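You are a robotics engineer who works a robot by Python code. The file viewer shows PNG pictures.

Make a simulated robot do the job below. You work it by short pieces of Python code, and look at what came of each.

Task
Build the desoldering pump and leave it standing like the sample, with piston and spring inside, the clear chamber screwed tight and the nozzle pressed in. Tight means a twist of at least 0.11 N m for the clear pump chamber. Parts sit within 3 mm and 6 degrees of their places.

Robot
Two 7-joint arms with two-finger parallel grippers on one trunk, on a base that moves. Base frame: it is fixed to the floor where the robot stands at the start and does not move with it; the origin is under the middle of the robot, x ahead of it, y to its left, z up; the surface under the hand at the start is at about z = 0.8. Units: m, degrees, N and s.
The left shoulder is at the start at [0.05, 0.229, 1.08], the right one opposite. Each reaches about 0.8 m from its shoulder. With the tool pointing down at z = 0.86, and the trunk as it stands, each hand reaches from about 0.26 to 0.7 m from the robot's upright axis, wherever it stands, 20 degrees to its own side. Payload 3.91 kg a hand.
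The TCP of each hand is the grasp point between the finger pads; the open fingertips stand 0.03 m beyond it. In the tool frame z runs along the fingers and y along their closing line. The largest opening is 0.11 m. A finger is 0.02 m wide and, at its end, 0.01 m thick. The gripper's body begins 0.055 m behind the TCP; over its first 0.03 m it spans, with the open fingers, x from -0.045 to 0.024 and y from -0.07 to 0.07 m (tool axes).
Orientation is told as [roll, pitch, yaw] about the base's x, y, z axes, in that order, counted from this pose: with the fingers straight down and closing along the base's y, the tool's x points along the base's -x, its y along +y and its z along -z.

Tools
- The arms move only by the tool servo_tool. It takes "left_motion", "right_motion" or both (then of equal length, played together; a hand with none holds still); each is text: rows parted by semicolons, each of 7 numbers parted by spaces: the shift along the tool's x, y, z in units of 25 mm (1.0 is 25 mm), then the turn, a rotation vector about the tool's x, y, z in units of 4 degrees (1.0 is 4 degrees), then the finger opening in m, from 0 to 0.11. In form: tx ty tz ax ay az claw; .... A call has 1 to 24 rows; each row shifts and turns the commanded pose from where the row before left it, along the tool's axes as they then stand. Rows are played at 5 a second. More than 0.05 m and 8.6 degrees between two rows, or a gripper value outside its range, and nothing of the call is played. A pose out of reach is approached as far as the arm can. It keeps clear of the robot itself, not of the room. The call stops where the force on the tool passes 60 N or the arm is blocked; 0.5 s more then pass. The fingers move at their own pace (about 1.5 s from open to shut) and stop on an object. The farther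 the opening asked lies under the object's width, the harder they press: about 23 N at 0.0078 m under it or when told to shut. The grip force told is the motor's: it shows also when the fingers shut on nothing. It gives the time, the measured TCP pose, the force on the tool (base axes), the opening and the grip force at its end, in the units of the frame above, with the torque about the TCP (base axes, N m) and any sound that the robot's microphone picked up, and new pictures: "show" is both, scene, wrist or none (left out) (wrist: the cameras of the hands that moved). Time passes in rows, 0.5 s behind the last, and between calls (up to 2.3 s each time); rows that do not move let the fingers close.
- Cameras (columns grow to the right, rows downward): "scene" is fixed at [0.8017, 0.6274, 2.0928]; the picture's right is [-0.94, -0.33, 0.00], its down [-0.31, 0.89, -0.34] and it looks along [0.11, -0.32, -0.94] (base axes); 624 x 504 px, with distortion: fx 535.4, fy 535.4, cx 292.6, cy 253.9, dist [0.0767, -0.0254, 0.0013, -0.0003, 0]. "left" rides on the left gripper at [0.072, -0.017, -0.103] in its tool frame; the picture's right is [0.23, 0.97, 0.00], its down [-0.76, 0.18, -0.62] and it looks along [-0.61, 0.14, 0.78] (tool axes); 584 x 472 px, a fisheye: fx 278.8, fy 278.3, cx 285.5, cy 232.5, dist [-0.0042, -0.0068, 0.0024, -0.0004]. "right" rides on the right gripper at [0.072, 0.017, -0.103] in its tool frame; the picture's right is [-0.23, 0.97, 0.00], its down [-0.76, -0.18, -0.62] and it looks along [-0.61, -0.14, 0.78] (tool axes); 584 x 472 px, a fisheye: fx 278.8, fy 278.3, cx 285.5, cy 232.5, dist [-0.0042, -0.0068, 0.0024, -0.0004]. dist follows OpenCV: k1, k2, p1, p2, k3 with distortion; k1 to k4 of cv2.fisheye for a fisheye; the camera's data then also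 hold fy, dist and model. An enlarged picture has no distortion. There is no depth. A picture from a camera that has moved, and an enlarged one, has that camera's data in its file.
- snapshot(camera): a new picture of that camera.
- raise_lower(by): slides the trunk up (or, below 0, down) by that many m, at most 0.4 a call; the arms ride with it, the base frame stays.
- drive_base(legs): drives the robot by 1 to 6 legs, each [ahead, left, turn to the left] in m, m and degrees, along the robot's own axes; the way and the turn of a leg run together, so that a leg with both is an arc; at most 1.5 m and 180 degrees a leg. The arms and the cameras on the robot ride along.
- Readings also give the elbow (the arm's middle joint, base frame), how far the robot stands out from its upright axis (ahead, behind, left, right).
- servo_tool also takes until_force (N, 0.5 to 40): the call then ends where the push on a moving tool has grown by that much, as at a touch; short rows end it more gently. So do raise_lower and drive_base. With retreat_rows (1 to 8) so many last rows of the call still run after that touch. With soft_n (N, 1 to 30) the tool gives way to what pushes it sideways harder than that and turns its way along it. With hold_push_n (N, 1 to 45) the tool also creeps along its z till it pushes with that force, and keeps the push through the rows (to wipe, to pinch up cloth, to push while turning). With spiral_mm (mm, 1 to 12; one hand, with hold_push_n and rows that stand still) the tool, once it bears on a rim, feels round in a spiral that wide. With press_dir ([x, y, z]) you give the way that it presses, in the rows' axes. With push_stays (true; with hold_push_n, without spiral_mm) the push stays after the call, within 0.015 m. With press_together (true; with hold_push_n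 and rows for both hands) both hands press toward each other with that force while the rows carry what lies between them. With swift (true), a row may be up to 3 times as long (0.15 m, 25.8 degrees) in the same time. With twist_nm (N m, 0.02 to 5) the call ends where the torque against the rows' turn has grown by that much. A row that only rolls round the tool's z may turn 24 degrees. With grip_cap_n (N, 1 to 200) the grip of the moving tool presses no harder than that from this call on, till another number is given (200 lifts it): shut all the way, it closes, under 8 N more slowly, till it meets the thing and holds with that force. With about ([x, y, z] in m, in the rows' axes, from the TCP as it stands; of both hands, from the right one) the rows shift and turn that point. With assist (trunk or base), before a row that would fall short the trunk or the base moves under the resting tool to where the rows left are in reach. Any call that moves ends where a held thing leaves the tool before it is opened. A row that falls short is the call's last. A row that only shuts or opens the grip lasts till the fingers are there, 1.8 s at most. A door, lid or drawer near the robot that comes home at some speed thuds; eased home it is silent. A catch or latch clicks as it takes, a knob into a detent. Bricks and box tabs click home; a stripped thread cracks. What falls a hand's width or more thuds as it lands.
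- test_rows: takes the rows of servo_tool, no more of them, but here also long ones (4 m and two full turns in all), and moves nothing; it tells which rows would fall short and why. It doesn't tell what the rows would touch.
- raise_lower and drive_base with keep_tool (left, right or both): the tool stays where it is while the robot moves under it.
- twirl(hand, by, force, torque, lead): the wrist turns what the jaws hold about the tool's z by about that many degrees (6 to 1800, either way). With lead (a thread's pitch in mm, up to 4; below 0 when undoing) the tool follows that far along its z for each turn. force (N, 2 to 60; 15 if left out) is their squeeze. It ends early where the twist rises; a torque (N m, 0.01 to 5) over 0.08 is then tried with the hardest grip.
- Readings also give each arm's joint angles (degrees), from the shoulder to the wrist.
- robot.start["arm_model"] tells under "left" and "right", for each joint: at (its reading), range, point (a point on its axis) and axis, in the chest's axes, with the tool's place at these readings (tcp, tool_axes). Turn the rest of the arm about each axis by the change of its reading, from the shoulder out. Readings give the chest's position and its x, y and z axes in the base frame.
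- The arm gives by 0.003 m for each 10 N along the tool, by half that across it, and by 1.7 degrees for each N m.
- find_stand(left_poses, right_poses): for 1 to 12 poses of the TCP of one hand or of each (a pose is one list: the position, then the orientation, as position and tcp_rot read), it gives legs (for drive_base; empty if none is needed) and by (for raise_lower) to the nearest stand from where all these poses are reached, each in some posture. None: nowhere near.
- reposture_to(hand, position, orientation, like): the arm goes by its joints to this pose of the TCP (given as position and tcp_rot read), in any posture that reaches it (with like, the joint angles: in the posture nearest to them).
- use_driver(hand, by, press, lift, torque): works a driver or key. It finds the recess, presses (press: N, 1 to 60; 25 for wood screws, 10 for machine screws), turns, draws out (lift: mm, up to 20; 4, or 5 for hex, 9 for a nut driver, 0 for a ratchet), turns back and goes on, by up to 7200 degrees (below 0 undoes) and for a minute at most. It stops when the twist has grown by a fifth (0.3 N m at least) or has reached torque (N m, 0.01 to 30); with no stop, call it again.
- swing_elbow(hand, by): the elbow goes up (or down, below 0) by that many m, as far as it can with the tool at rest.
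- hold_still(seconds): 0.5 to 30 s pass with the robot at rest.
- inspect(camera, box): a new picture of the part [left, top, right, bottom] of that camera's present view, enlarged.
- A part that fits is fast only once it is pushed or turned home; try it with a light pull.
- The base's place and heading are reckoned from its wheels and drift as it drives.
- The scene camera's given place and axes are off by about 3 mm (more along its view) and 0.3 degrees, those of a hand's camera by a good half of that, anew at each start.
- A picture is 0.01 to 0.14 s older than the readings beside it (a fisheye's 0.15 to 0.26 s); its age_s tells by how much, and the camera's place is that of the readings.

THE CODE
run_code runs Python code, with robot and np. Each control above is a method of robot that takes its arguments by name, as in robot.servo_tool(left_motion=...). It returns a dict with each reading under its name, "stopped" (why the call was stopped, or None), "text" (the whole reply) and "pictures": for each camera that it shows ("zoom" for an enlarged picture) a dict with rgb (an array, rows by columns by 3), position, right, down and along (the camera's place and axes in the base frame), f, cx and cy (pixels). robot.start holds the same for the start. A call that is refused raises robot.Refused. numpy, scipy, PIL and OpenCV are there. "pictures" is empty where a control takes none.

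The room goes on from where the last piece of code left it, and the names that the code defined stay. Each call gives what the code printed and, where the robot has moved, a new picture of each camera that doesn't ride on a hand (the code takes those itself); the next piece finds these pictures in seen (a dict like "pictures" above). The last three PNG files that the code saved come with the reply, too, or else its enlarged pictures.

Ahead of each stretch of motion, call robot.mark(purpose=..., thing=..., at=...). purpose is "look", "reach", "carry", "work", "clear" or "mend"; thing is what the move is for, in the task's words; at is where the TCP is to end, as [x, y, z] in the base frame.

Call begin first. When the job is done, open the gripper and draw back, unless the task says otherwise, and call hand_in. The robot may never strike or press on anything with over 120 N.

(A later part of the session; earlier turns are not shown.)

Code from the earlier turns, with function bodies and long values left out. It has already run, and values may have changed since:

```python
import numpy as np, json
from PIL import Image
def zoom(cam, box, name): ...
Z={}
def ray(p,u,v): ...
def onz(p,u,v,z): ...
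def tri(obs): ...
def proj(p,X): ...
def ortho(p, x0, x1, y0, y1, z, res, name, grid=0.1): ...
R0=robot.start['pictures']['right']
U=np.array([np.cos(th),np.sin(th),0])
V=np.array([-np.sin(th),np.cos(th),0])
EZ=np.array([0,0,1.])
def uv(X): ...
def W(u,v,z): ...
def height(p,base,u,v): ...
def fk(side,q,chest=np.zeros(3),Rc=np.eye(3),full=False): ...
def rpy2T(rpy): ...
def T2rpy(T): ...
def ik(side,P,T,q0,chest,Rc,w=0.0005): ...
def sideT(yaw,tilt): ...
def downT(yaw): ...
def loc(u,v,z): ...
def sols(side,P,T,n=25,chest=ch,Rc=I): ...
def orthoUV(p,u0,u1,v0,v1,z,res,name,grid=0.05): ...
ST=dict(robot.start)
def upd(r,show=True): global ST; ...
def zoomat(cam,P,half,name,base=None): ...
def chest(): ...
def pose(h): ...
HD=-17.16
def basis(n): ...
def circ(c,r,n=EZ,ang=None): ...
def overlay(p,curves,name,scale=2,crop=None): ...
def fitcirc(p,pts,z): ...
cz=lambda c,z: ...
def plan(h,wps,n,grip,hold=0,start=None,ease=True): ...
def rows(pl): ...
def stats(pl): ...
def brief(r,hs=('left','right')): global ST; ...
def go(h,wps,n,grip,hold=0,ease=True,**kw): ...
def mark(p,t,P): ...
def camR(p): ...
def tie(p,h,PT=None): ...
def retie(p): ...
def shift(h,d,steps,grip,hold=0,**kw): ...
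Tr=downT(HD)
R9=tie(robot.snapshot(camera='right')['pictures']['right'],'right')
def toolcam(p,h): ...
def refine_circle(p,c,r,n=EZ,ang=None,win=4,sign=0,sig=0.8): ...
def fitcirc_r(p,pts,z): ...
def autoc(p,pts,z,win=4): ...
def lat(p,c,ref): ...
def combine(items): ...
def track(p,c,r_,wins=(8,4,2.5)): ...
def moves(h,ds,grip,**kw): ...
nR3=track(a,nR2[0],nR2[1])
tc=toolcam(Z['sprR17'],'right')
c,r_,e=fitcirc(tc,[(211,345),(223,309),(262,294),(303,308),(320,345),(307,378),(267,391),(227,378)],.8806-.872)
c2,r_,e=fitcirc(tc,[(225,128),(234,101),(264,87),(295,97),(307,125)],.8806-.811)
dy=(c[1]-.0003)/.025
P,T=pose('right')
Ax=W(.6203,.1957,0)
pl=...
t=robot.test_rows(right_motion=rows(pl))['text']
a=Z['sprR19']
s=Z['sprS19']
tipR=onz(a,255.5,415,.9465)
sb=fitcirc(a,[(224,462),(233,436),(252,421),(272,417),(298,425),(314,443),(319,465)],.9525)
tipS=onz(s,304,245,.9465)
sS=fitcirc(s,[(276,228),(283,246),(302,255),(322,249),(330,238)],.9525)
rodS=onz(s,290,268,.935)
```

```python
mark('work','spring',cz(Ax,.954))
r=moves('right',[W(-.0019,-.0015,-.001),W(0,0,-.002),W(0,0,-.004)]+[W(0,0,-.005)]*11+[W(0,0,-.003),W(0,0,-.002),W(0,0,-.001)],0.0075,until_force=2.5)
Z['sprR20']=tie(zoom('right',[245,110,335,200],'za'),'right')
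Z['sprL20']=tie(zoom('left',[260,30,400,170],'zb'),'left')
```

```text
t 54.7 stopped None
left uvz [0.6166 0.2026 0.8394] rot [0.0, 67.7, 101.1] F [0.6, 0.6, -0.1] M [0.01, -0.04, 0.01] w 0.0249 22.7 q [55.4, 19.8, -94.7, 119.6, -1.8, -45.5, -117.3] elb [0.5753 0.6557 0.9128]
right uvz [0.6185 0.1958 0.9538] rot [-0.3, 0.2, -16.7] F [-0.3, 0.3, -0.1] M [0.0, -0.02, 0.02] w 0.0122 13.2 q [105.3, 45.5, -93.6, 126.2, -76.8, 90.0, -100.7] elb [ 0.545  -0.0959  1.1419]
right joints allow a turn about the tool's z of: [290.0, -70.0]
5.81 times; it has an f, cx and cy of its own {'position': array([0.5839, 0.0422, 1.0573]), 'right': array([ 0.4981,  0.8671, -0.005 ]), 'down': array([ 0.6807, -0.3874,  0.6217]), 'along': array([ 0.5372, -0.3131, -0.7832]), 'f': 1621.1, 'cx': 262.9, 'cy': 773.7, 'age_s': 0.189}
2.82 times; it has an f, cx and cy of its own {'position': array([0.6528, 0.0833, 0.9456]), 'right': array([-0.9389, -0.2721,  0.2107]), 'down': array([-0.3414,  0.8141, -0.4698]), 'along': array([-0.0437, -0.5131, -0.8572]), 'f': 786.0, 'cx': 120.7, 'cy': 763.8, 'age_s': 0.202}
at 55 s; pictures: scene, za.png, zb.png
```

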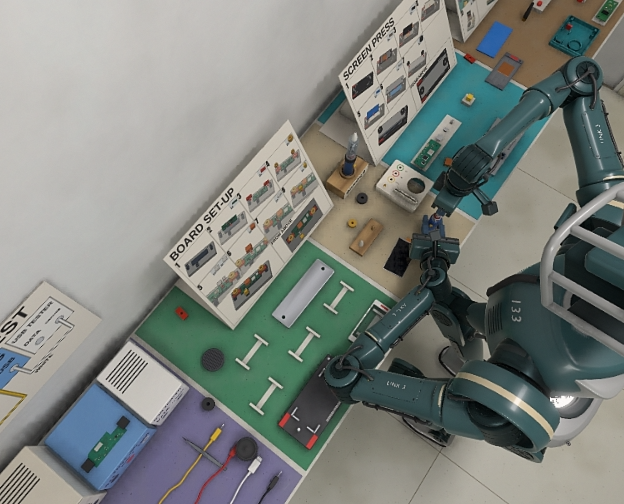

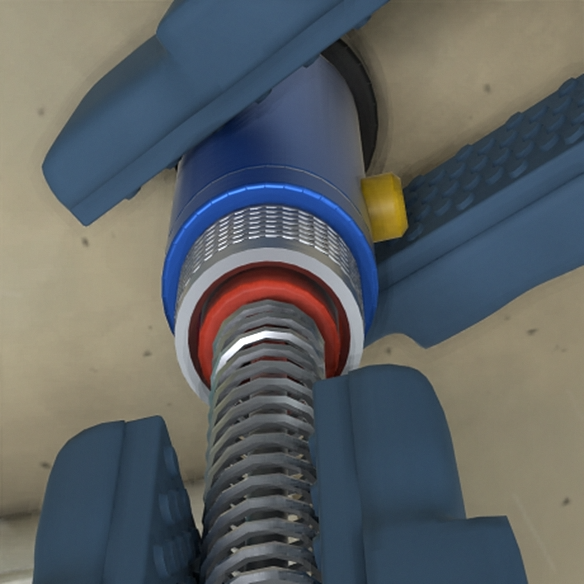

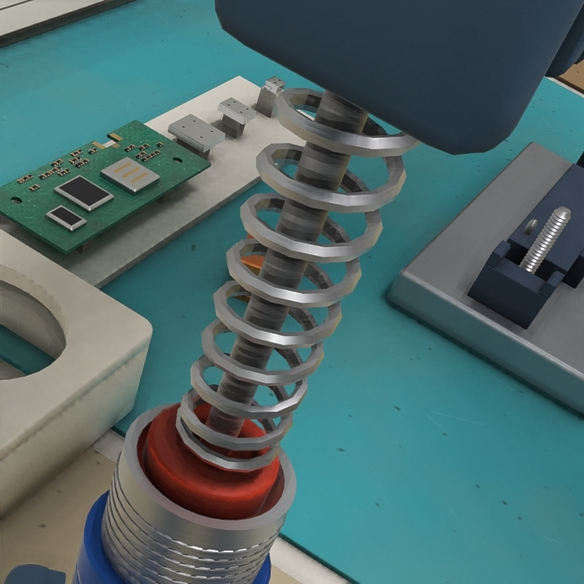

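```python
R20=tie(robot.snapshot(camera='right')['pictures']['right'],'right')
print('chamber from R9',uv(onz(R9,52,209,.808)))
Ch=W(.578,-.287,0)
mark('clear','spring',cz(Ax,.99))
r=moves('right',[W(.0006,0,-.0012),W(0,0,0),W(0,0,0)],[.0075,.0075,.026])
Z['sprL21']=tie(zoom('left',[260,30,400,170],'zb'),'left')
P,T=pose('right');Tc=downT(HD-35)
mark('reach','clear chamber',cz(Ch,.882))
pl=plan('right',[(P+0.04*EZ,T),(W(.612,.14,1.012),downT(HD-3)),(W(.585,-.12,.995),downT(HD-24)),(cz(Ch,.938),Tc)],20,lambda s:0.026+0.026*min(1,s*2));print(stats(pl))
t=robot.test_rows(right_motion=rows(pl))['text'];print(t)
if 'every row' in t:
    r=brief(robot.servo_tool(right_motion=rows(pl)))
    R22=tie(robot.snapshot(camera='right')['pictures']['right'],'right');Image.fromarray(R22['rgb']).save('r.png')
    Z['chR22']=tie(zoom('right',[230,95,345,210],'za'),'right')
    Z['sprL22']=tie(zoom('left',[260,0,420,170],'zb'),'left')
```

```text
chamber from R9 [ 0.5723 -0.2784  0.808 ]
t 55.5 stopped None
left uvz [0.6166 0.2025 0.8394] rot [0.0, 67.7, 101.1] F [0.0, -0.4, 0.9] M [0.01, -0.01, -0.03] w 0.0249 23.4 q [55.4, 19.8, -94.7, 119.6, -1.8, -45.5, -117.3] elb [0.5753 0.6557 0.9128]
right uvz [0.6193 0.1951 0.9513] rot [-0.3, 0.2, -16.7] F [-0.5, 1.2, 0.7] M [0.01, -0.02, 0.02] w 0.0261 0.2 q [105.2, 45.6, -93.7, 126.2, -77.1, 89.9, -100.9] elb [ 0.5484 -0.0999  1.1411]
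left_mean force: [0.03, 0.04, 0.06]
right_mean force: [0.07, 0.04, 0.03]
right joints allow a turn about the tool's z of: [290.0, -70.0]
2.82 times; it has an f, cx and cy of its own {'position': array([0.6528, 0.0833, 0.9456]), 'right': array([-0.9389, -0.2721,  0.2107]), 'down': array([-0.3414,  0.8141, -0.4699]), 'along': array([-0.0437, -0.5132, -0.8571]), 'f': 786.0, 'cx': 120.7, 'cy': 763.8, 'age_s': 0.22}
max step 0.034 m 2.7 deg
every row is in reach
t 59.9 stopped None
left uvz [0.6166 0.2026 0.8394] rot [0.0, 67.7, 101.1] F [0.1, 0.1, 0.4] M [-0.04, -0.01, 0.04] w 0.0249 22.8 q [55.5, 19.8, -94.6, 119.7, -1.5, -45.7, -117.5] elb [0.5747 0.6547 0.9081]
right uvz [ 0.5762 -0.2894  0.938 ] rot [0.6, 0.0, -52.1] F [0.3, -0.9, 0.4] M [0.01, -0.02, 0.02] w 0.0522 0.1 q [103.3, 98.6, -92.1, 84.2, -92.6, 100.6, -160.3] elb [ 0.2956 -0.1935  1.0708]
right joints allow a turn about the tool's z of: [330.0, -10.0]
4.47 times; it has an f, cx and cy of its own {'position': array([ 0.4321, -0.3809,  1.0413]), 'right': array([0.9082, 0.4183, 0.009 ]), 'down': array([ 0.3227, -0.714 ,  0.6214]), 'along': array([ 0.2663, -0.5615, -0.7835]), 'f': 1246.8, 'cx': 281.6, 'cy': 684.7, 'age_s': 0.214}
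2.01 times; it has an f, cx and cy of its own {'position': array([0.6528, 0.0833, 0.9456]), 'right': array([-0.9389, -0.2721,  0.2107]), 'down': array([-0.3413,  0.8141, -0.4699]), 'along': array([-0.0438, -0.5132, -0.8571]), 'f': 560.4, 'cx': 120.5, 'cy': 712.1, 'age_s': 0.193}
at 60 s; pictures: scene, r.png, za.png, zb.png
```

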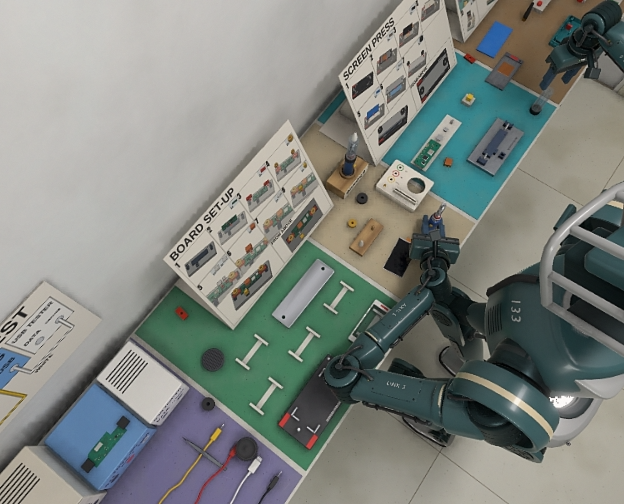

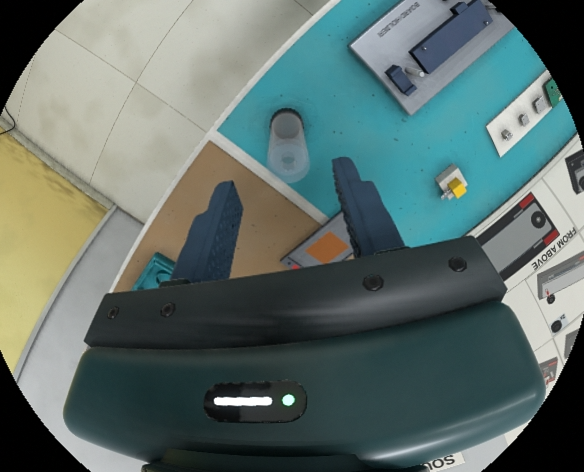

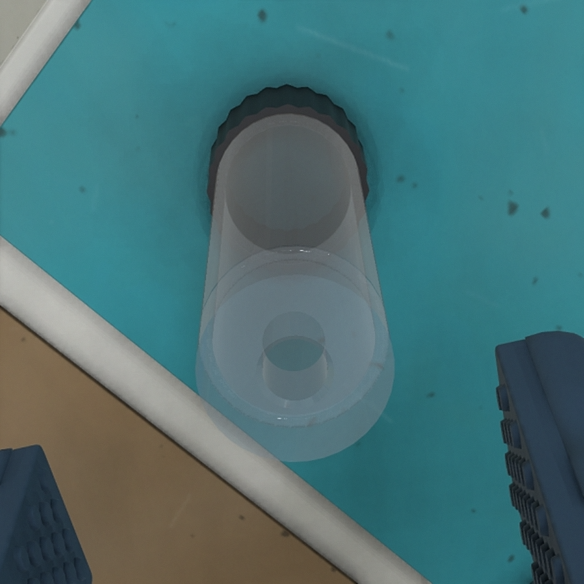

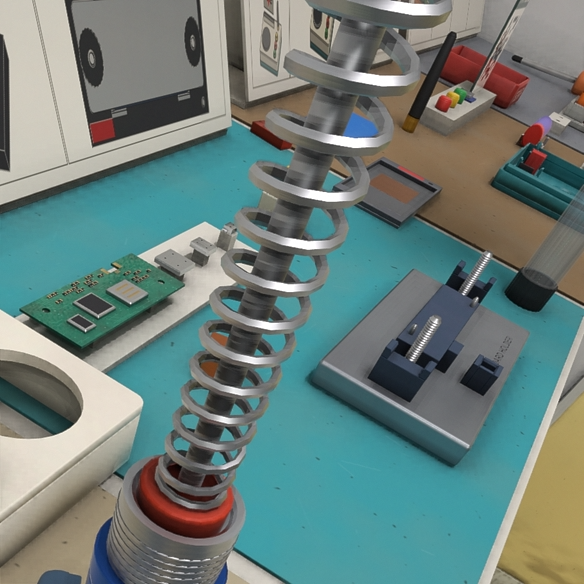

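```python
a=Z['chR22']
ctop=[(196,370),(203,405),(235,444),(295,462),(355,443),(387,405),(395,368)]
cbase=[(210,160),(218,127),(245,98),(288,86),(330,97),(357,125),(366,160)]
for z in (.883,.885,.887): c=autoc(a,ctop,z,3);print(uv(c[0]),c[1:])
for z in (.80,): c=fitcirc(a,cbase,z);print(uv(c[0]),c[1:])
hole=[(262,368),(272,345),(295,336),(318,345),(327,368),(318,391),(295,400),(272,391)]
c=fitcirc(a,hole,.885);print('hole',uv(c[0]),c[1:])
hole2=[(264,341),(273,320),(294,311),(316,320),(325,341),(316,362),(294,371),(273,362)]
for z in (.873,.875,.877): c2=fitcirc(a,hole2,z);print('hole2',uv(c2[0]),c2[1:])
cc=autoc(a,ctop,.885,3)
overlay(a,[circ(cc[0],cc[1]),circ(cz(cc[0],.8),.015),circ(cz(cc[0],.818),cc[1]),circ(cc[0],.0043)],'o',2,(150,60,450,490))
```

```text
[ 0.5767 -0.2862  0.883 ] (np.float64(0.01344942965495305), np.float64(1.9902415404452617e-05), 69)
[ 0.576  -0.2855  0.885 ] (np.float64(0.0132794132748836), np.float64(1.964111721604843e-05), 69)
[ 0.5754 -0.2849  0.887 ] (np.float64(0.01310939638582241), np.float64(1.938072116418159e-05), 69)
[ 0.5751 -0.2842  0.8   ] (np.float64(0.014651023120804872), np.float64(0.00020584309073603396))
hole [ 0.5757 -0.2851  0.885 ] (np.float64(0.004447119103524518), np.float64(0.00015354277355317594))
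hole2 [ 0.5767 -0.2859  0.873 ] (np.float64(0.004361766272546917), np.float64(8.061509966676185e-05))
hole2 [ 0.5761 -0.2853  0.875 ] (np.float64(0.004309893706318762), np.float64(7.965637963077647e-05))
hole2 [ 0.5755 -0.2847  0.877 ] (np.float64(0.00425802114009065), np.float64(7.869765959346835e-05))
at 60 s; pictures: o.png
```

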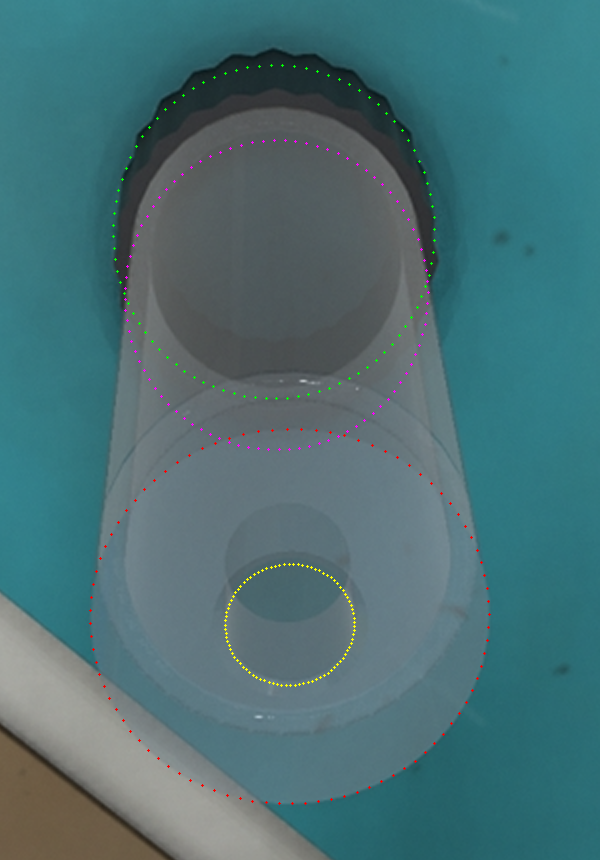

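```python
Ch=W(.575,-.2844,0)
mark('reach','clear chamber',cz(Ch,.885))
r=go('right',[(cz(Ch,.918),Tc),(cz(Ch,.885),Tc)],7,0.042)
Z['chR23']=tie(zoom('right',[215,115,365,265],'za'),'right')
Z['chL23']=tie(zoom('left',[395,30,465,100],'zb'),'left')
Z['chS23']=zoom('scene',[515,70,565,120],'zc')
```

```text
max step 0.010 m 0.2 deg
t 61.6 stopped None
right uvz [ 0.5743 -0.2824  0.8852] rot [-0.2, -0.2, -52.6] F [0.2, 0.1, -0.1] M [0.04, -0.02, -0.01] w 0.0423 0.1 q [101.3, 100.3, -99.7, 87.8, -92.4, 91.2, -157.6] elb [ 0.2892 -0.1931  1.0675]
right joints allow a turn about the tool's z of: [330.0, -10.0]
3.55 times; it has an f, cx and cy of its own {'position': array([ 0.4346, -0.3703,  0.9884]), 'right': array([ 0.9114,  0.4114, -0.0031]), 'down': array([ 0.3225, -0.7095,  0.6265]), 'along': array([ 0.2556, -0.5721, -0.7794]), 'f': 991.1, 'cx': 273.4, 'cy': 461.7, 'age_s': 0.217}
3.69 times; it has an f, cx and cy of its own {'position': array([0.6527, 0.0834, 0.9456]), 'right': array([-0.9389, -0.2722,  0.2105]), 'down': array([-0.3414,  0.814 , -0.47  ]), 'along': array([-0.0434, -0.5132, -0.8572]), 'f': 1029.7, 'cx': -449.8, 'cy': 1149.4, 'age_s': 0.196}
10.21 times; it has an f, cx and cy of its own {'position': array([0.8017, 0.6274, 2.0928]), 'right': array([-0.9432, -0.3323,  0.    ]), 'down': array([-0.3128,  0.8877, -0.338 ]), 'along': array([ 0.1123, -0.3188, -0.9411]), 'f': 5466.7, 'cx': -2166.0, 'cy': 1845.2, 'age_s': 0.059}
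at 62 s; pictures: scene, za.png, zb.png, zc.png
```

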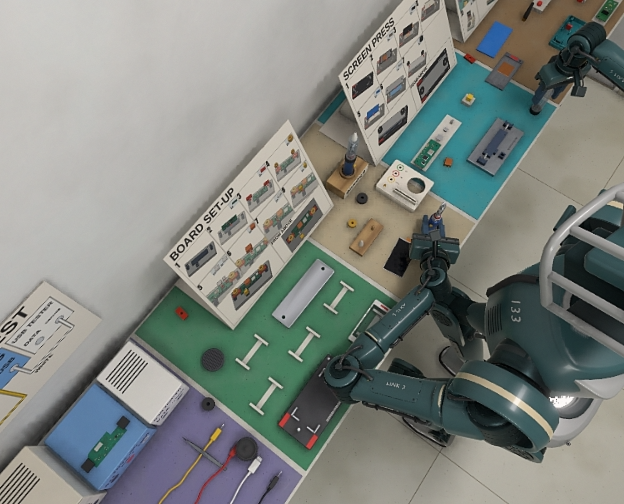

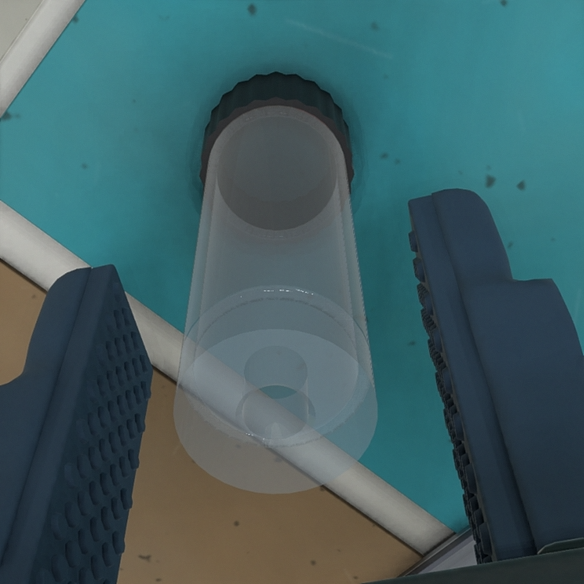

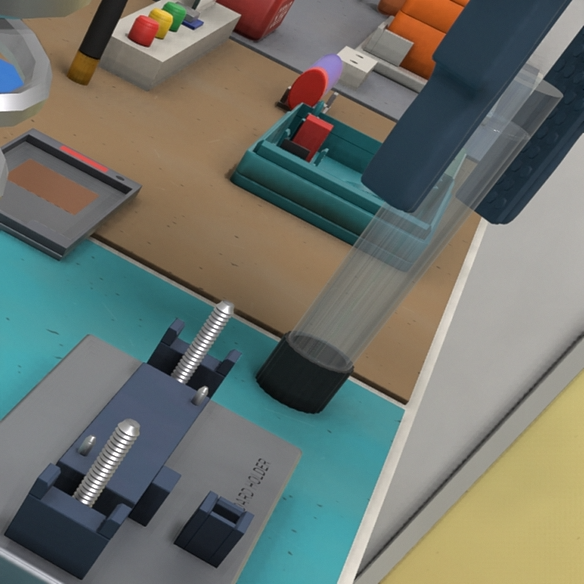

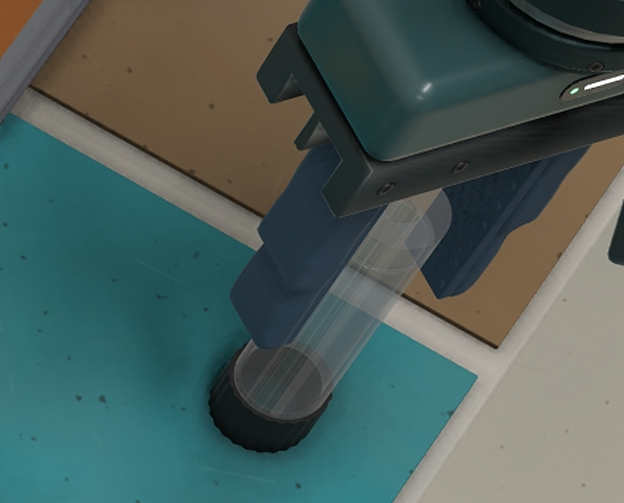

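```python
tc=toolcam(Z['chR23'],'right')
ct=[(174,418),(185,452),(222,483),(275,494),(330,482),(366,452),(378,415)]
for zt in (-.001,-.003,-.005): c=autoc(tc,ct,zt,3);print(c)
cb=[(205,142),(213,110),(238,84),(276,72),(316,82),(343,110),(351,142)]
print(fitcirc(tc,cb,.0852))
for z in (.886,.888,.89):
    print(z,uv(autoc(Z['chR22'],ctop,z,3)[0]),uv(autoc(Z['chR23'],ct,z,3)[0]))
print(uv(fitcirc(Z['chR23'],cb,.8)[0]))
```

```text
(array([-0.0001,  0.0004, -0.001 ]), np.float64(0.012904681506056283), np.float64(4.120493911541866e-05), 67)
(array([ 0.0014,  0.0008, -0.003 ]), np.float64(0.012651831003457665), np.float64(4.036191582932648e-05), 67)
(array([ 0.0028,  0.0011, -0.005 ]), np.float64(0.012398415426134369), np.float64(3.600346206112e-05), 67)
(array([0.0017, 0.0015, 0.0852]), np.float64(0.014161978305758558), np.float64(7.570309365269833e-05))
0.886 [ 0.5757 -0.2852  0.886 ] [ 0.5747 -0.2822  0.886 ]
0.888 [ 0.5751 -0.2846  0.888 ] [ 0.5737 -0.2811  0.888 ]
0.89 [ 0.5744 -0.2839  0.89  ] [ 0.5728 -0.28    0.89  ]
[ 0.5738 -0.2807  0.8   ]
at 62 s; pictures: none, as the robot has not moved
```

```python
raw=zoom('right',[215,115,365,265],'za');n=tie(raw,'right');print('tied',n['position'],'raw',raw['position'])
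print(autoc(toolcam(n,'right'),ct,-.001,3))
print('R22 tied',Z['chR22']['position'],Z['chR22']['along'],'R23 tied',Z['chR23']['along'])
pairs=[((262,16),(252,9)),((512,208),(490,181)),((546,213),(521,185)),((402,178),(385,155)),((523,10),(505,4)),((431,395),(411,342)),((534,280),(510,244))]
for p1,p2 in pairs:
    X,e=tri([(Z['chR22'],*p1),(Z['chR23'],*p2)]);print(uv(onz(Z['chR22'],*p1,.8)),uv(onz(Z['chR23'],*p2,.8)),uv(X),e)
C,Rc=chest();p_,t_=fk('right',ST['right_joint angles'],C,Rc);print(uv(p_),T2rpy(t_),uv(C))
```

```text
3.55 times; it has an f, cx and cy of its own {'position': array([ 0.4346, -0.3703,  0.9884]), 'right': array([ 0.9114,  0.4114, -0.0031]), 'down': array([ 0.3225, -0.7095,  0.6265]), 'along': array([ 0.2556, -0.5721, -0.7794]), 'f': 991.1, 'cx': 273.4, 'cy': 461.7, 'age_s': 0.217}
tied [ 0.4352 -0.3713  0.9879] raw [ 0.4346 -0.3703  0.9884]
(array([-0.0001,  0.0004, -0.001 ]), np.float64(0.01290630765166753), np.float64(3.280217341954106e-05), 67)
R22 tied [ 0.4335 -0.3799  1.0412] [ 0.2679 -0.5609 -0.7834] R23 tied [ 0.256  -0.572  -0.7793]
[ 0.5546 -0.2682  0.8   ] [ 0.5537 -0.265   0.8   ] [ 0.5597 -0.2738  0.7582] [0.0003, 0.0003]
[ 0.6115 -0.2609  0.8   ] [ 0.6098 -0.258   0.8   ] [ 0.6213 -0.2631  0.7734] [0.0008, 0.0008]
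[ 0.617  -0.2572  0.8   ] [ 0.615  -0.2544  0.8   ] [ 0.6275 -0.2591  0.7731] [0.0007, 0.0007]
[ 0.592 -0.271  0.8  ] [ 0.5905 -0.2681  0.8   ] [ 0.6006 -0.2751  0.7697] [0.0005, 0.0005]
[ 0.5875 -0.2373  0.8   ] [ 0.5867 -0.2346  0.8   ] [ 0.5942 -0.2366  0.7755] [0.001, 0.001]
[ 0.6277 -0.2977  0.8   ] [ 0.6253 -0.2941  0.8   ] [ 0.64   -0.3047  0.7717] [0.0005, 0.0005]
[ 0.6252 -0.2673  0.8   ] [ 0.6233 -0.2642  0.8   ] [ 0.6359 -0.2699  0.7749] [0.0008, 0.0008]
[ 0.5746 -0.2815  0.885 ] [ -0.2594  -0.254  -52.5493] [0.2772 0.3442 1.0791]
at 62 s; pictures: za.png
```

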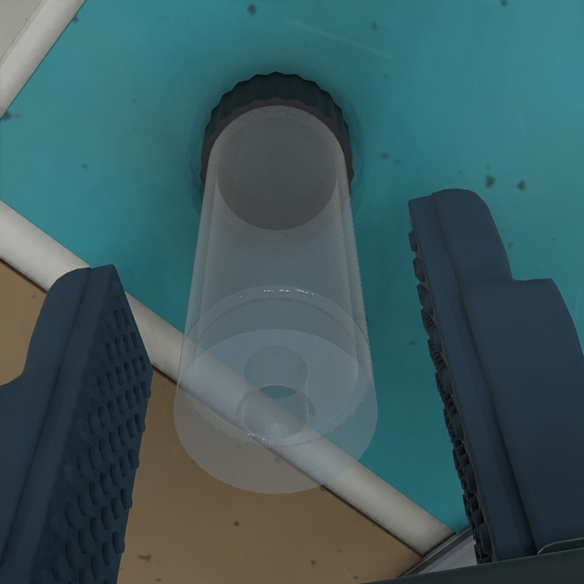

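```python
for p,w,a1,a2 in [(Z['pistR10'],.0179,(163,286),(306,254)),(Z['pistR9'],.0299,(123,339),(349,290)),(Z['chR23'],.0423,(115,265),(409,201)),(Z['chR22'],.0522,(40,446),(496,347)),(R0,.11,(187,192),(386,151))]:
    t=toolcam(p,'right');A_,B_=onz(t,*a1,.03),onz(t,*a2,.03);print(w,A_,B_,round(B_[1]-A_[1]-w,4))
P,T=pose('right')
def show_tool(p,name,dx,dy,sc,crop,anchor):
    # anchor: (tool point, pixel) to remove the camera's offset
    q=dict(p);d=np.array(anchor[1])-proj(p,P+T@np.array(anchor[0]))[0];q['cx']+=d[0];q['cy']+=d[1];print('shift',d)
    fing=[np.array([P+T@[x,y,.03] for x in np.linspace(-.0105,.0105,12)]) for y in (.0222,.031,-.0222,-.031)]
    cs=[circ(P+T@[dx,dy,z],r) for z,r in [(-.001,.013),(.069,.013),(.0852,.0148)]]
    overlay(q,cs+fing,name,sc,crop)
show_tool(Z['chL23'],'o',0,.0005,3,(240,60,584,430),([0,.029,.03],(388,199)))
show_tool(Z['chS23'],'o2',0,.0005,3,(190,170,500,470),([0,.029,.03],(246,324)))
```

```text
0.0179 [ 0.0105 -0.0096  0.03  ] [0.0107 0.0104 0.03  ] 0.0021
0.0299 [ 0.0104 -0.0157  0.03  ] [0.0105 0.0164 0.03  ] 0.0022
0.0423 [ 0.0103 -0.0215  0.03  ] [0.0105 0.0224 0.03  ] 0.0016
0.0522 [ 0.0104 -0.0268  0.03  ] [0.0105 0.0273 0.03  ] 0.0019
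0.11 [ 0.0104 -0.0553  0.03  ] [0.0104 0.0569 0.03  ] 0.0022
shift [ 13.7414 -10.3237]
shift [ 6.8872 28.5745]
at 62 s; pictures: o.png, o2.png
```

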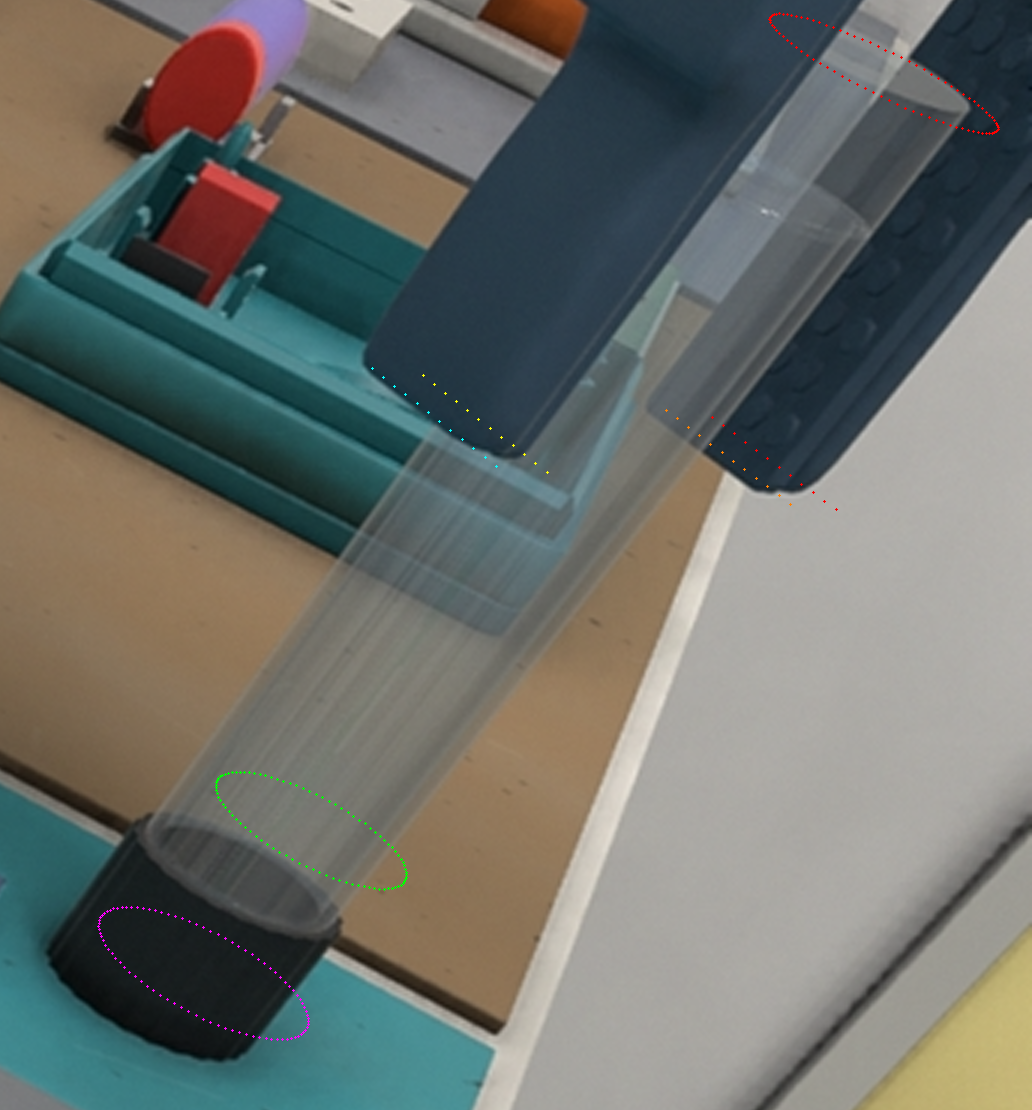

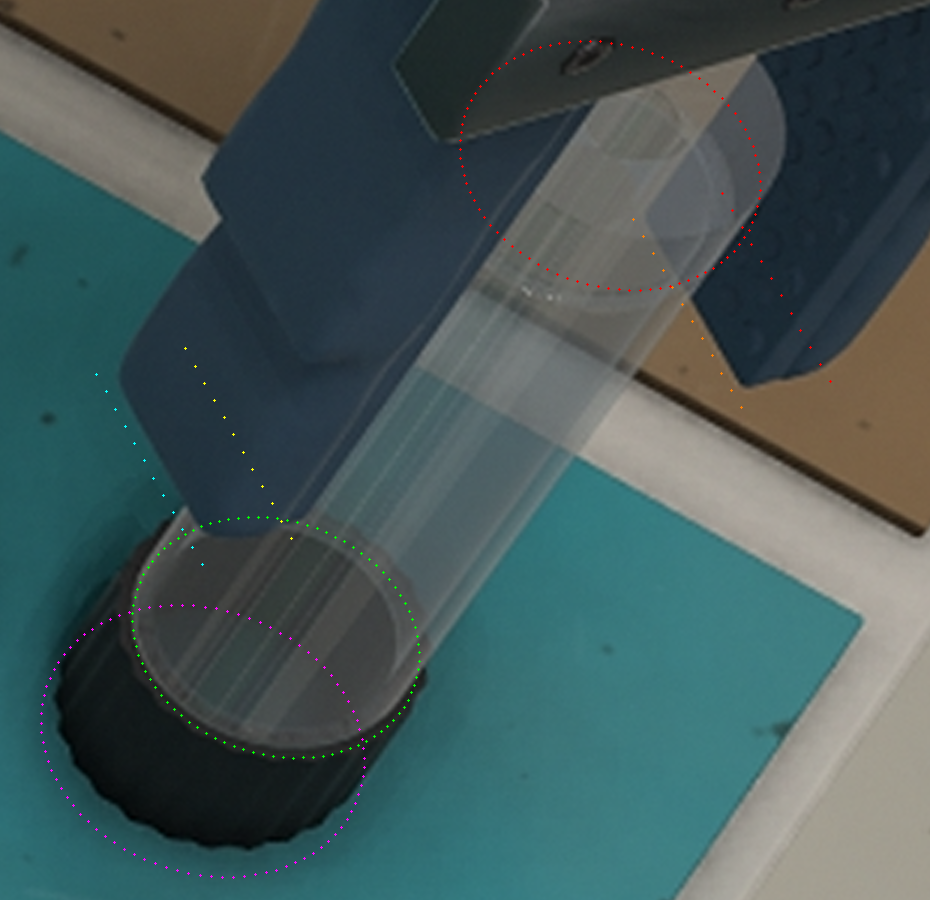

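```python
def side(p,px,dist_off=0.):
    o,d=ray(p,*px);e=(P-o)[:2];D=np.linalg.norm(e);e/=D;n=np.array([-e[1],e[0]]);return (D+dist_off)*(d[:2]@n)/(d[:2]@e),T.T@np.array([*n,0])
p=Z['chL23'];c3=lambda x,y:(240+x/3,60+y/3)
print('n in tool',side(p,(400,200))[1])
tl_=[side(p,c3(*q))[0] for q in [(150,820),(340,557),(432,430)]];tr_=[side(p,c3(*q))[0] for q in [(335,915),(690,460),(965,112)]]
print('tube',tl_,tr_,(np.mean(tl_)+np.mean(tr_))/2)
print('near L',side(p,c3(385,318),-.028)[0],'near R',side(p,c3(560,412),-.016)[0],'far L',side(p,c3(660,385),.016)[0],'far R',side(p,c3(850,452),.028)[0])
p=Z['chS23'];c3=lambda x,y:(190+x/3,170+y/3)
print('n in tool',side(p,(400,200))[1])
tl_=[side(p,c3(*q))[0] for q in [(150,560),(183,512)]];tr_=[side(p,c3(*q))[0] for q in [(425,668),(580,455),(760,210)]]
print('tube',tl_,tr_,(np.mean(tl_)+np.mean(tr_))/2)
print('near L',side(p,c3(150,310),-.028)[0],'near R',side(p,c3(350,450),-.016)[0],'far L',side(p,c3(660,197),.016)[0],'far R',side(p,c3(890,295),.028)[0])
```

```text
n in tool [-0.84    0.5426  0.001 ]
tube [np.float64(0.015113701490668256), np.float64(0.01503042291193653), np.float64(0.014970432186733034)] [np.float64(-0.010320235842567811), np.float64(-0.01025570994994451), np.float64(-0.010496687947898207)] 0.0023403204748212144
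near L 0.02532866401194622 near R 0.00436749052608849 far L -0.0026426448586940087 far R -0.02460233638865581
n in tool [-0.8181  0.575   0.0008]
tube [np.float64(0.007464334983647318), np.float64(0.007498319696389203)] [np.float64(-0.018318351577525035), np.float64(-0.018264292245495466), np.float64(-0.018323429719696298)] -0.005410348587110337
near L 0.019677841355038424 near R -0.0015031026379886655 far L -0.010864258505125127 far R -0.032405576852271765
at 62 s; pictures: none, as the robot has not moved
```

```python
r=brief(robot.servo_tool(right_motion='-0.04 0.008 0 0 0 0 0.038;0 0 0 0 0 0 0.034;0 0 0 0 0 0 0.017'),('right',))
Z['chR24']=tie(zoom('right',[215,115,365,265],'za'),'right')
Z['chL24']=tie(zoom('left',[395,30,465,100],'zb'),'left')
tc=toolcam(Z['chR24'],'right')
for zt in (-.001,-.002): c=autoc(tc,ct,zt,8);print(c)
```

```text
t 62.7 stopped None
right uvz [ 0.5751 -0.2836  0.8862] rot [-0.2, -0.2, -52.6] F [0.5, -0.2, 0.1] M [0.01, 0.03, 0.01] w 0.0254 19.5 q [101.3, 100.2, -99.6, 87.5, -92.4, 91.2, -157.8] elb [ 0.2892 -0.1931  1.0675]
left_mean force: [0.03, 0.05, -0.29]
right_mean force: [0.07, 0.17, -0.02]
right joints allow a turn about the tool's z of: [330.0, -10.0]
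3.55 times; it has an f, cx and cy of its own {'position': array([ 0.4354, -0.3718,  0.9892]), 'right': array([ 0.9116,  0.4111, -0.0024]), 'down': array([ 0.3216, -0.7096,  0.6268]), 'along': array([ 0.2559, -0.5723, -0.7792]), 'f': 991.1, 'cx': 273.4, 'cy': 461.7, 'age_s': 0.219}
3.69 times; it has an f, cx and cy of its own {'position': array([0.6527, 0.0833, 0.9456]), 'right': array([-0.9389, -0.2721,  0.2106]), 'down': array([-0.3413,  0.8141, -0.4699]), 'along': array([-0.0437, -0.5131, -0.8572]), 'f': 1029.7, 'cx': -449.8, 'cy': 1149.4, 'age_s': 0.198}
(array([-0.0017, -0.0004, -0.001 ]), np.float64(0.01330390186015018), np.float64(8.42989127113232e-05), 43)
(array([-0.001 , -0.0002, -0.002 ]), np.float64(0.013164787455606385), np.float64(8.497227138759642e-05), 42)
at 63 s; pictures: scene, za.png, zb.png
```

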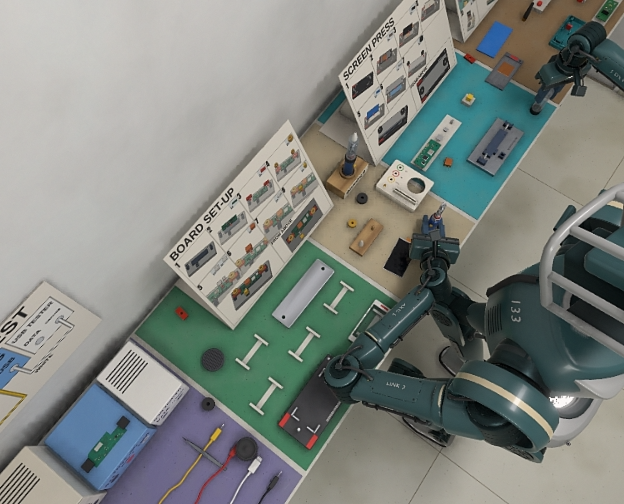

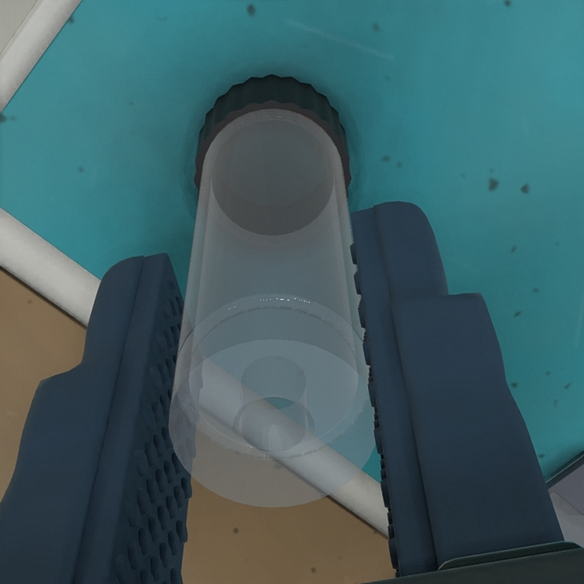

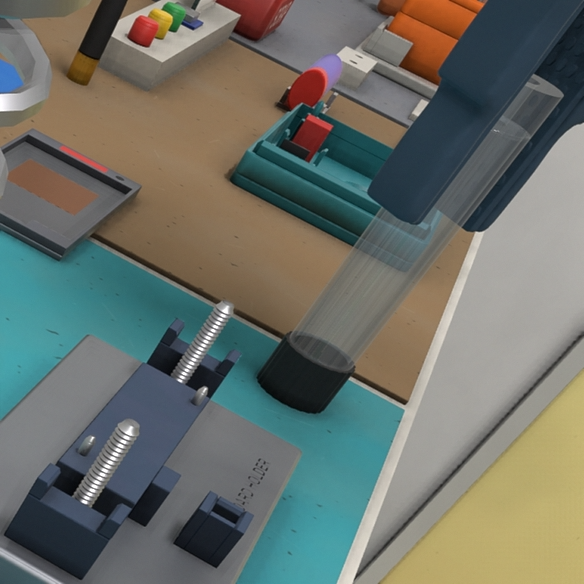

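```python
P,T=pose('right');Ax=W(.6198,.1955,0)
mark('carry','clear chamber',cz(Ax,.962))
pl=plan('right',[(P+0.03*EZ+.003*V,T),(W(.585,-.18,.975),downT(HD-28)),(W(.607,.05,1.035),downT(HD-9)),(W(.618,.165,1.055),Tr),(cz(Ax,1.044),Tr)],20,0.016,hold=1);print(stats(pl))
t=robot.test_rows(right_motion=rows(pl))['text'];print(t)
if 'every row' in t:
    r=brief(robot.servo_tool(right_motion=rows(pl)))
    Z['chR25']=tie(zoom('right',[240,80,340,180],'za'),'right')
    Z['chS25']=zoom('scene',[420,180,470,230],'zb')
    Z['chR25b']=tie(zoom('right',[215,115,365,265],'zc'),'right')
```

```text
max step 0.033 m 2.6 deg
every row is in reach
t 67.1 stopped None
left uvz [0.6166 0.2025 0.8394] rot [0.0, 67.8, 101.2] F [0.6, 0.5, -0.7] M [0.02, 0.01, -0.03] w 0.0249 22.7 q [55.6, 19.7, -94.5, 119.8, -1.4, -45.7, -117.5] elb [0.5767 0.6557 0.9082]
right uvz [0.6181 0.1958 1.0419] rot [-0.1, 0.4, -17.2] F [0.6, -0.6, 0.3] M [0.0, 0.04, -0.03] w 0.0255 19.0 q [115.0, 43.9, -87.4, 119.6, -63.8, 98.2, -102.5] elb [ 0.5371 -0.0858  1.1794]
right joints allow a turn about the tool's z of: [300.0, -70.0]
4.87 times; it has an f, cx and cy of its own {'position': array([0.5855, 0.0408, 1.1449]), 'right': array([ 0.5059,  0.8626, -0.0033]), 'down': array([ 0.6812, -0.3972,  0.615 ]), 'along': array([ 0.5292, -0.3134, -0.7885]), 'f': 1357.2, 'cx': 266.3, 'cy': 843.0, 'age_s': 0.192}
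10.11 times; it has an f, cx and cy of its own {'position': array([0.8017, 0.6274, 2.0928]), 'right': array([-0.9432, -0.3323,  0.    ]), 'down': array([-0.3128,  0.8877, -0.338 ]), 'along': array([ 0.1123, -0.3188, -0.9411]), 'f': 5412.0, 'cx': -1218.1, 'cy': 743.5, 'age_s': 0.101}
3.55 times; it has an f, cx and cy of its own {'position': array([0.5855, 0.0408, 1.1449]), 'right': array([ 0.5059,  0.8626, -0.0033]), 'down': array([ 0.6812, -0.3972,  0.615 ]), 'along': array([ 0.5292, -0.3134, -0.7885]), 'f': 991.1, 'cx': 273.4, 'cy': 461.7, 'age_s': 0.192}
at 67 s; pictures: scene, za.png, zb.png, zc.png
```

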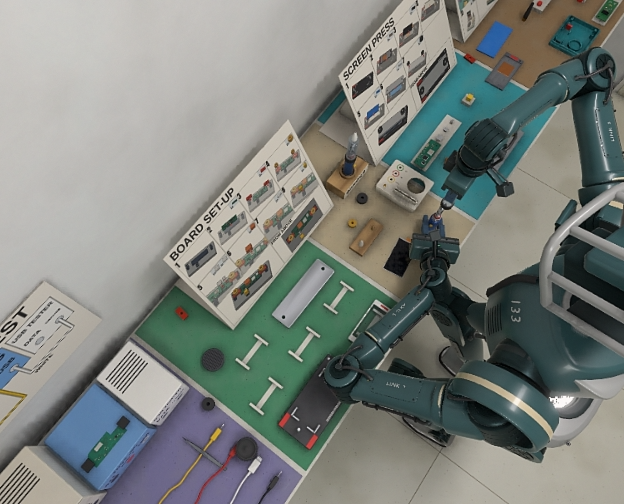

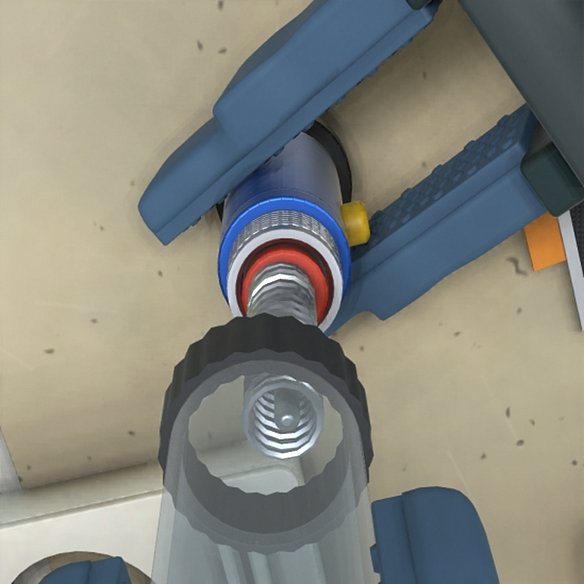

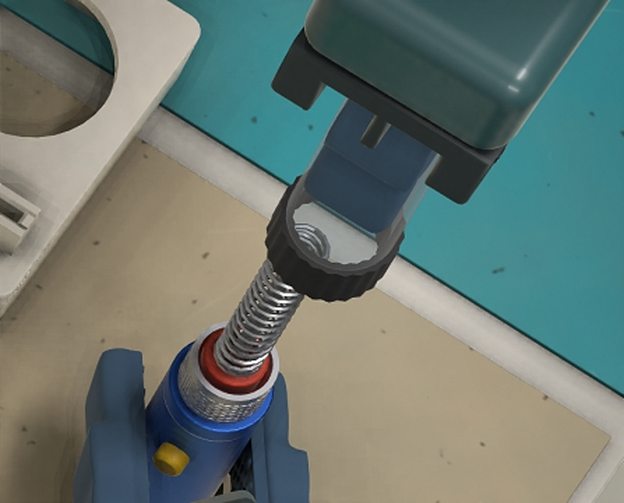

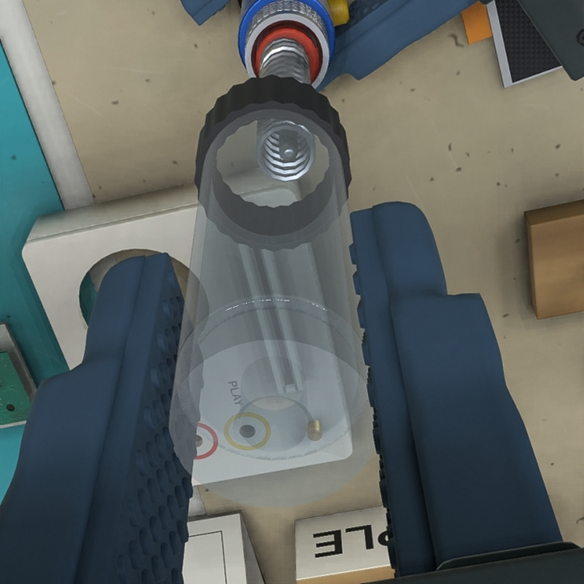

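```python
a=Z['chR25'];s=Z['chS25']
ringR=fitcirc(a,[(165,400),(175,368),(205,335),(240,317),(268,314),(300,319),(335,340),(360,375),(368,405)],.9565);print(uv(ringR[0]),ringR[1:])
spR=autoc(a,[(243,415),(255,386),(284,375),(313,386),(325,415),(313,446),(284,458),(255,446)],.947,3);print(uv(spR[0]),spR[1:])
nk=track(a,nR3[0],nR3[1]);print('neck',uv(nk[0]),nk[1:])
ringS=fitcirc(s,[(266,243),(273,270),(295,291),(325,301),(355,297),(376,284)],.9565);print(uv(ringS[0]),ringS[1:])
nkS=autoc(s,[(193,358),(205,332),(222,323),(279,362),(270,387),(240,400),(208,388)],.8848,3);print(uv(nkS[0]),nkS[1:])
print(lat(a,ringR[0],spR[0]),lat(a,ringR[0],nk[0]),lat(s,ringS[0],nkS[0]))
print(uv(combine([lat(a,ringR[0],nk[0]),lat(s,ringS[0],nkS[0])])))
```

```text
[0.6167 0.196  0.9565] (np.float64(0.014504139872243547), np.float64(0.00012774181706251553))
[0.6205 0.1975 0.947 ] (np.float64(0.0061749569890229535), np.float64(8.347727448241183e-05), 67)
neck [0.6206 0.1967 0.8848] (np.float64(0.010553442732318825), np.float64(0.00013908423654937496), 41)
[0.6105 0.198  0.9565] (np.float64(0.014059045561399528), np.float64(0.00020227794492772705))
[0.6144 0.1973 0.8848] (np.float64(0.010601319222393381), np.float64(4.8370519342832465e-05), 64)
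(array([0.4853, 0.8743]), np.float64(-0.002421499671850437)) (array([0.4941, 0.8694]), np.float64(-0.0016683825219853431)) (array([ 0.9696, -0.2447]), np.float64(-0.0038648671669510573))
[-0.0038 -0.0009  0.    ]
at 67 s; pictures: none, as the robot has not moved
```

```python
P,T=pose('right');G=P+W(.0032,.0009,0)
r=go('right',[(cz(G,1.036),Tr),(cz(G,.975),Tr)],9,0.016,hold=1)
Z['chR26']=tie(zoom('right',[240,90,340,190],'za'),'right')
Z['chL26']=tie(zoom('left',[260,30,400,170],'zb'),'left')
Z['chS26']=zoom('scene',[420,180,470,230],'zc')
```

```text
max step 0.010 m 0.3 deg
t 69.3 stopped None
right uvz [0.6242 0.1977 0.9758] rot [-0.1, -0.2, -16.9] F [0.2, -0.5, -0.4] M [0.0, 0.01, 0.0] w 0.0255 19.6 q [108.5, 44.7, -92.8, 124.1, -73.6, 91.2, -101.8] elb [ 0.5461 -0.0924  1.1525]
right joints allow a turn about the tool's z of: [300.0, -70.0]
5.02 times; it has an f, cx and cy of its own {'position': array([0.5896, 0.0425, 1.0786]), 'right': array([ 0.4985,  0.8669, -0.0016]), 'down': array([ 0.6751, -0.3871,  0.628 ]), 'along': array([ 0.5438, -0.3142, -0.7782]), 'f': 1398.4, 'cx': 266.1, 'cy': 798.8, 'age_s': 0.213}
2.82 times; it has an f, cx and cy of its own {'position': array([0.6528, 0.0834, 0.9456]), 'right': array([-0.9389, -0.2722,  0.2104]), 'down': array([-0.3413,  0.814 , -0.47  ]), 'along': array([-0.0434, -0.5132, -0.8572]), 'f': 786.0, 'cx': 120.7, 'cy': 763.8, 'age_s': 0.192}
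10.11 times; it has an f, cx and cy of its own {'position': array([0.8017, 0.6274, 2.0928]), 'right': array([-0.9432, -0.3323,  0.    ]), 'down': array([-0.3128,  0.8877, -0.338 ]), 'along': array([ 0.1123, -0.3188, -0.9411]), 'f': 5412.0, 'cx': -1218.1, 'cy': 743.5, 'age_s': 0.055}
at 69 s; pictures: scene, za.png, zb.png, zc.png
```

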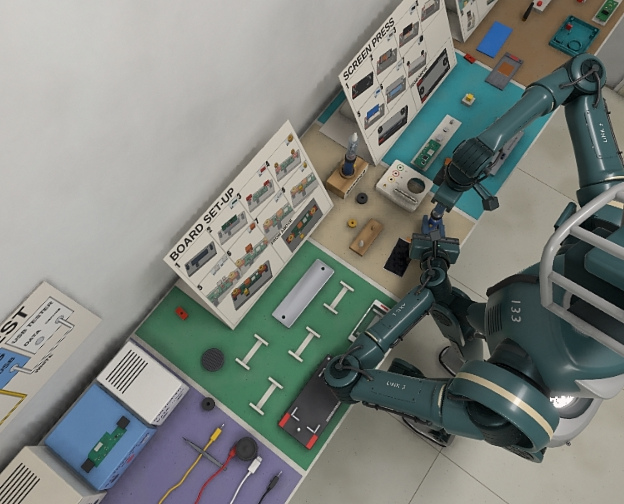

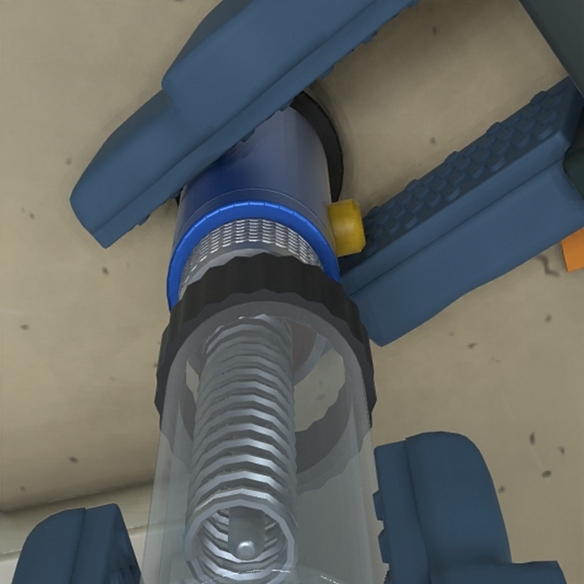

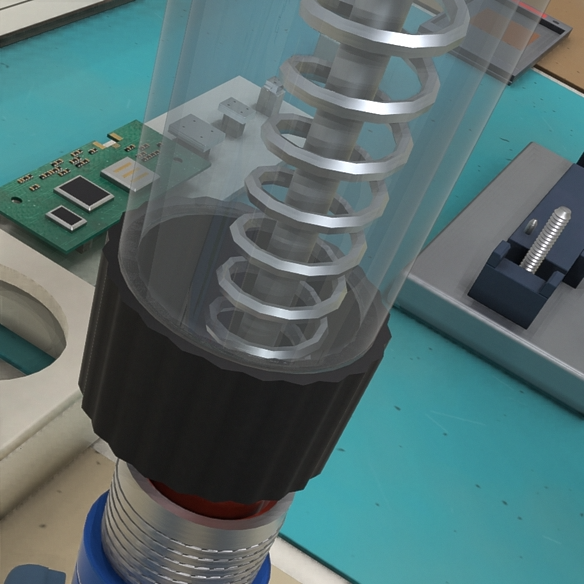

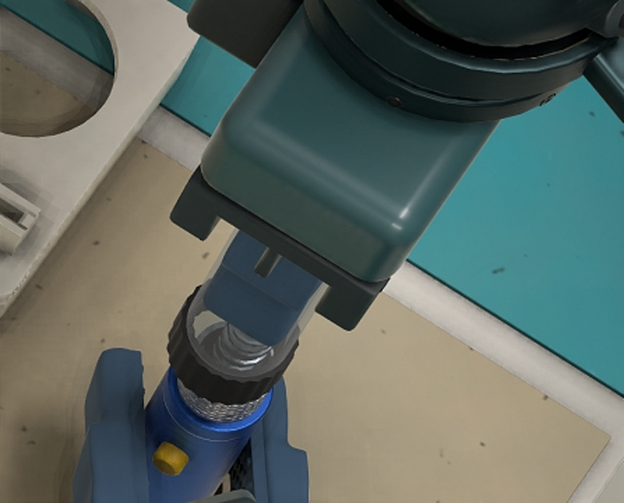

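```python
def azoff(p,px,ref):
    o,d=ray(p,*px);e=(ref-o)[:2];D=np.linalg.norm(e);e/=D;n=np.array([-e[1],e[0]]);dd=d[:2]/np.linalg.norm(d[:2]);return D*(dd@n),n,o[2]+d[2]*D/np.linalg.norm(d[:2])
def outline(p,ref,pairs):
    out=[]
    for nm,a_,b_ in pairs:
        x1,n,z1=azoff(p,a_,ref);x2,_,z2=azoff(p,b_,ref);print(nm,'centre %.4f half %.4f z %.3f %.3f'%((x1+x2)/2,abs(x1-x2)/2,z1,z2));out.append((x1+x2)/2)
    return n,out
ref=W(.6203,.1957,.885)
b=Z['chL26'];a=Z['chR26']
nL,oL=outline(b,ref,[('neck',(109,495),(279,540)),('ring low',(82,365),(336,440)),('ring hi',(103,260),(381,365)),('tube',(128,215),(394,300)),('tube hi',(160,20),(508,80)),('blue',(79,560),(271,575))])
nR_,oR=outline(a,ref,[('blue',(168,280),(341,282)),('ring',(156,385),(375,395)),('tube',(145,560),(373,490))])
print(uv(combine([(nL,oL[1]-oL[0]),(nR_,oR[1]-oR[0])])))
```

```text
neck centre 0.0001 half 0.0108 z 0.876 0.880
ring low centre 0.0030 half 0.0140 z 0.892 0.895
ring hi centre 0.0027 half 0.0141 z 0.903 0.904
tube centre 0.0029 half 0.0125 z 0.908 0.909
tube hi centre 0.0032 half 0.0128 z 0.921 0.925
blue centre 0.0003 half 0.0123 z 0.864 0.874
blue centre 0.0011 half 0.0128 z 0.870 0.868
ring centre 0.0026 half 0.0137 z 0.909 0.911
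tube centre 0.0026 half 0.0120 z 0.953 0.937
[0.0028 0.0009 0.    ]
at 69 s; pictures: none, as the robot has not moved
```

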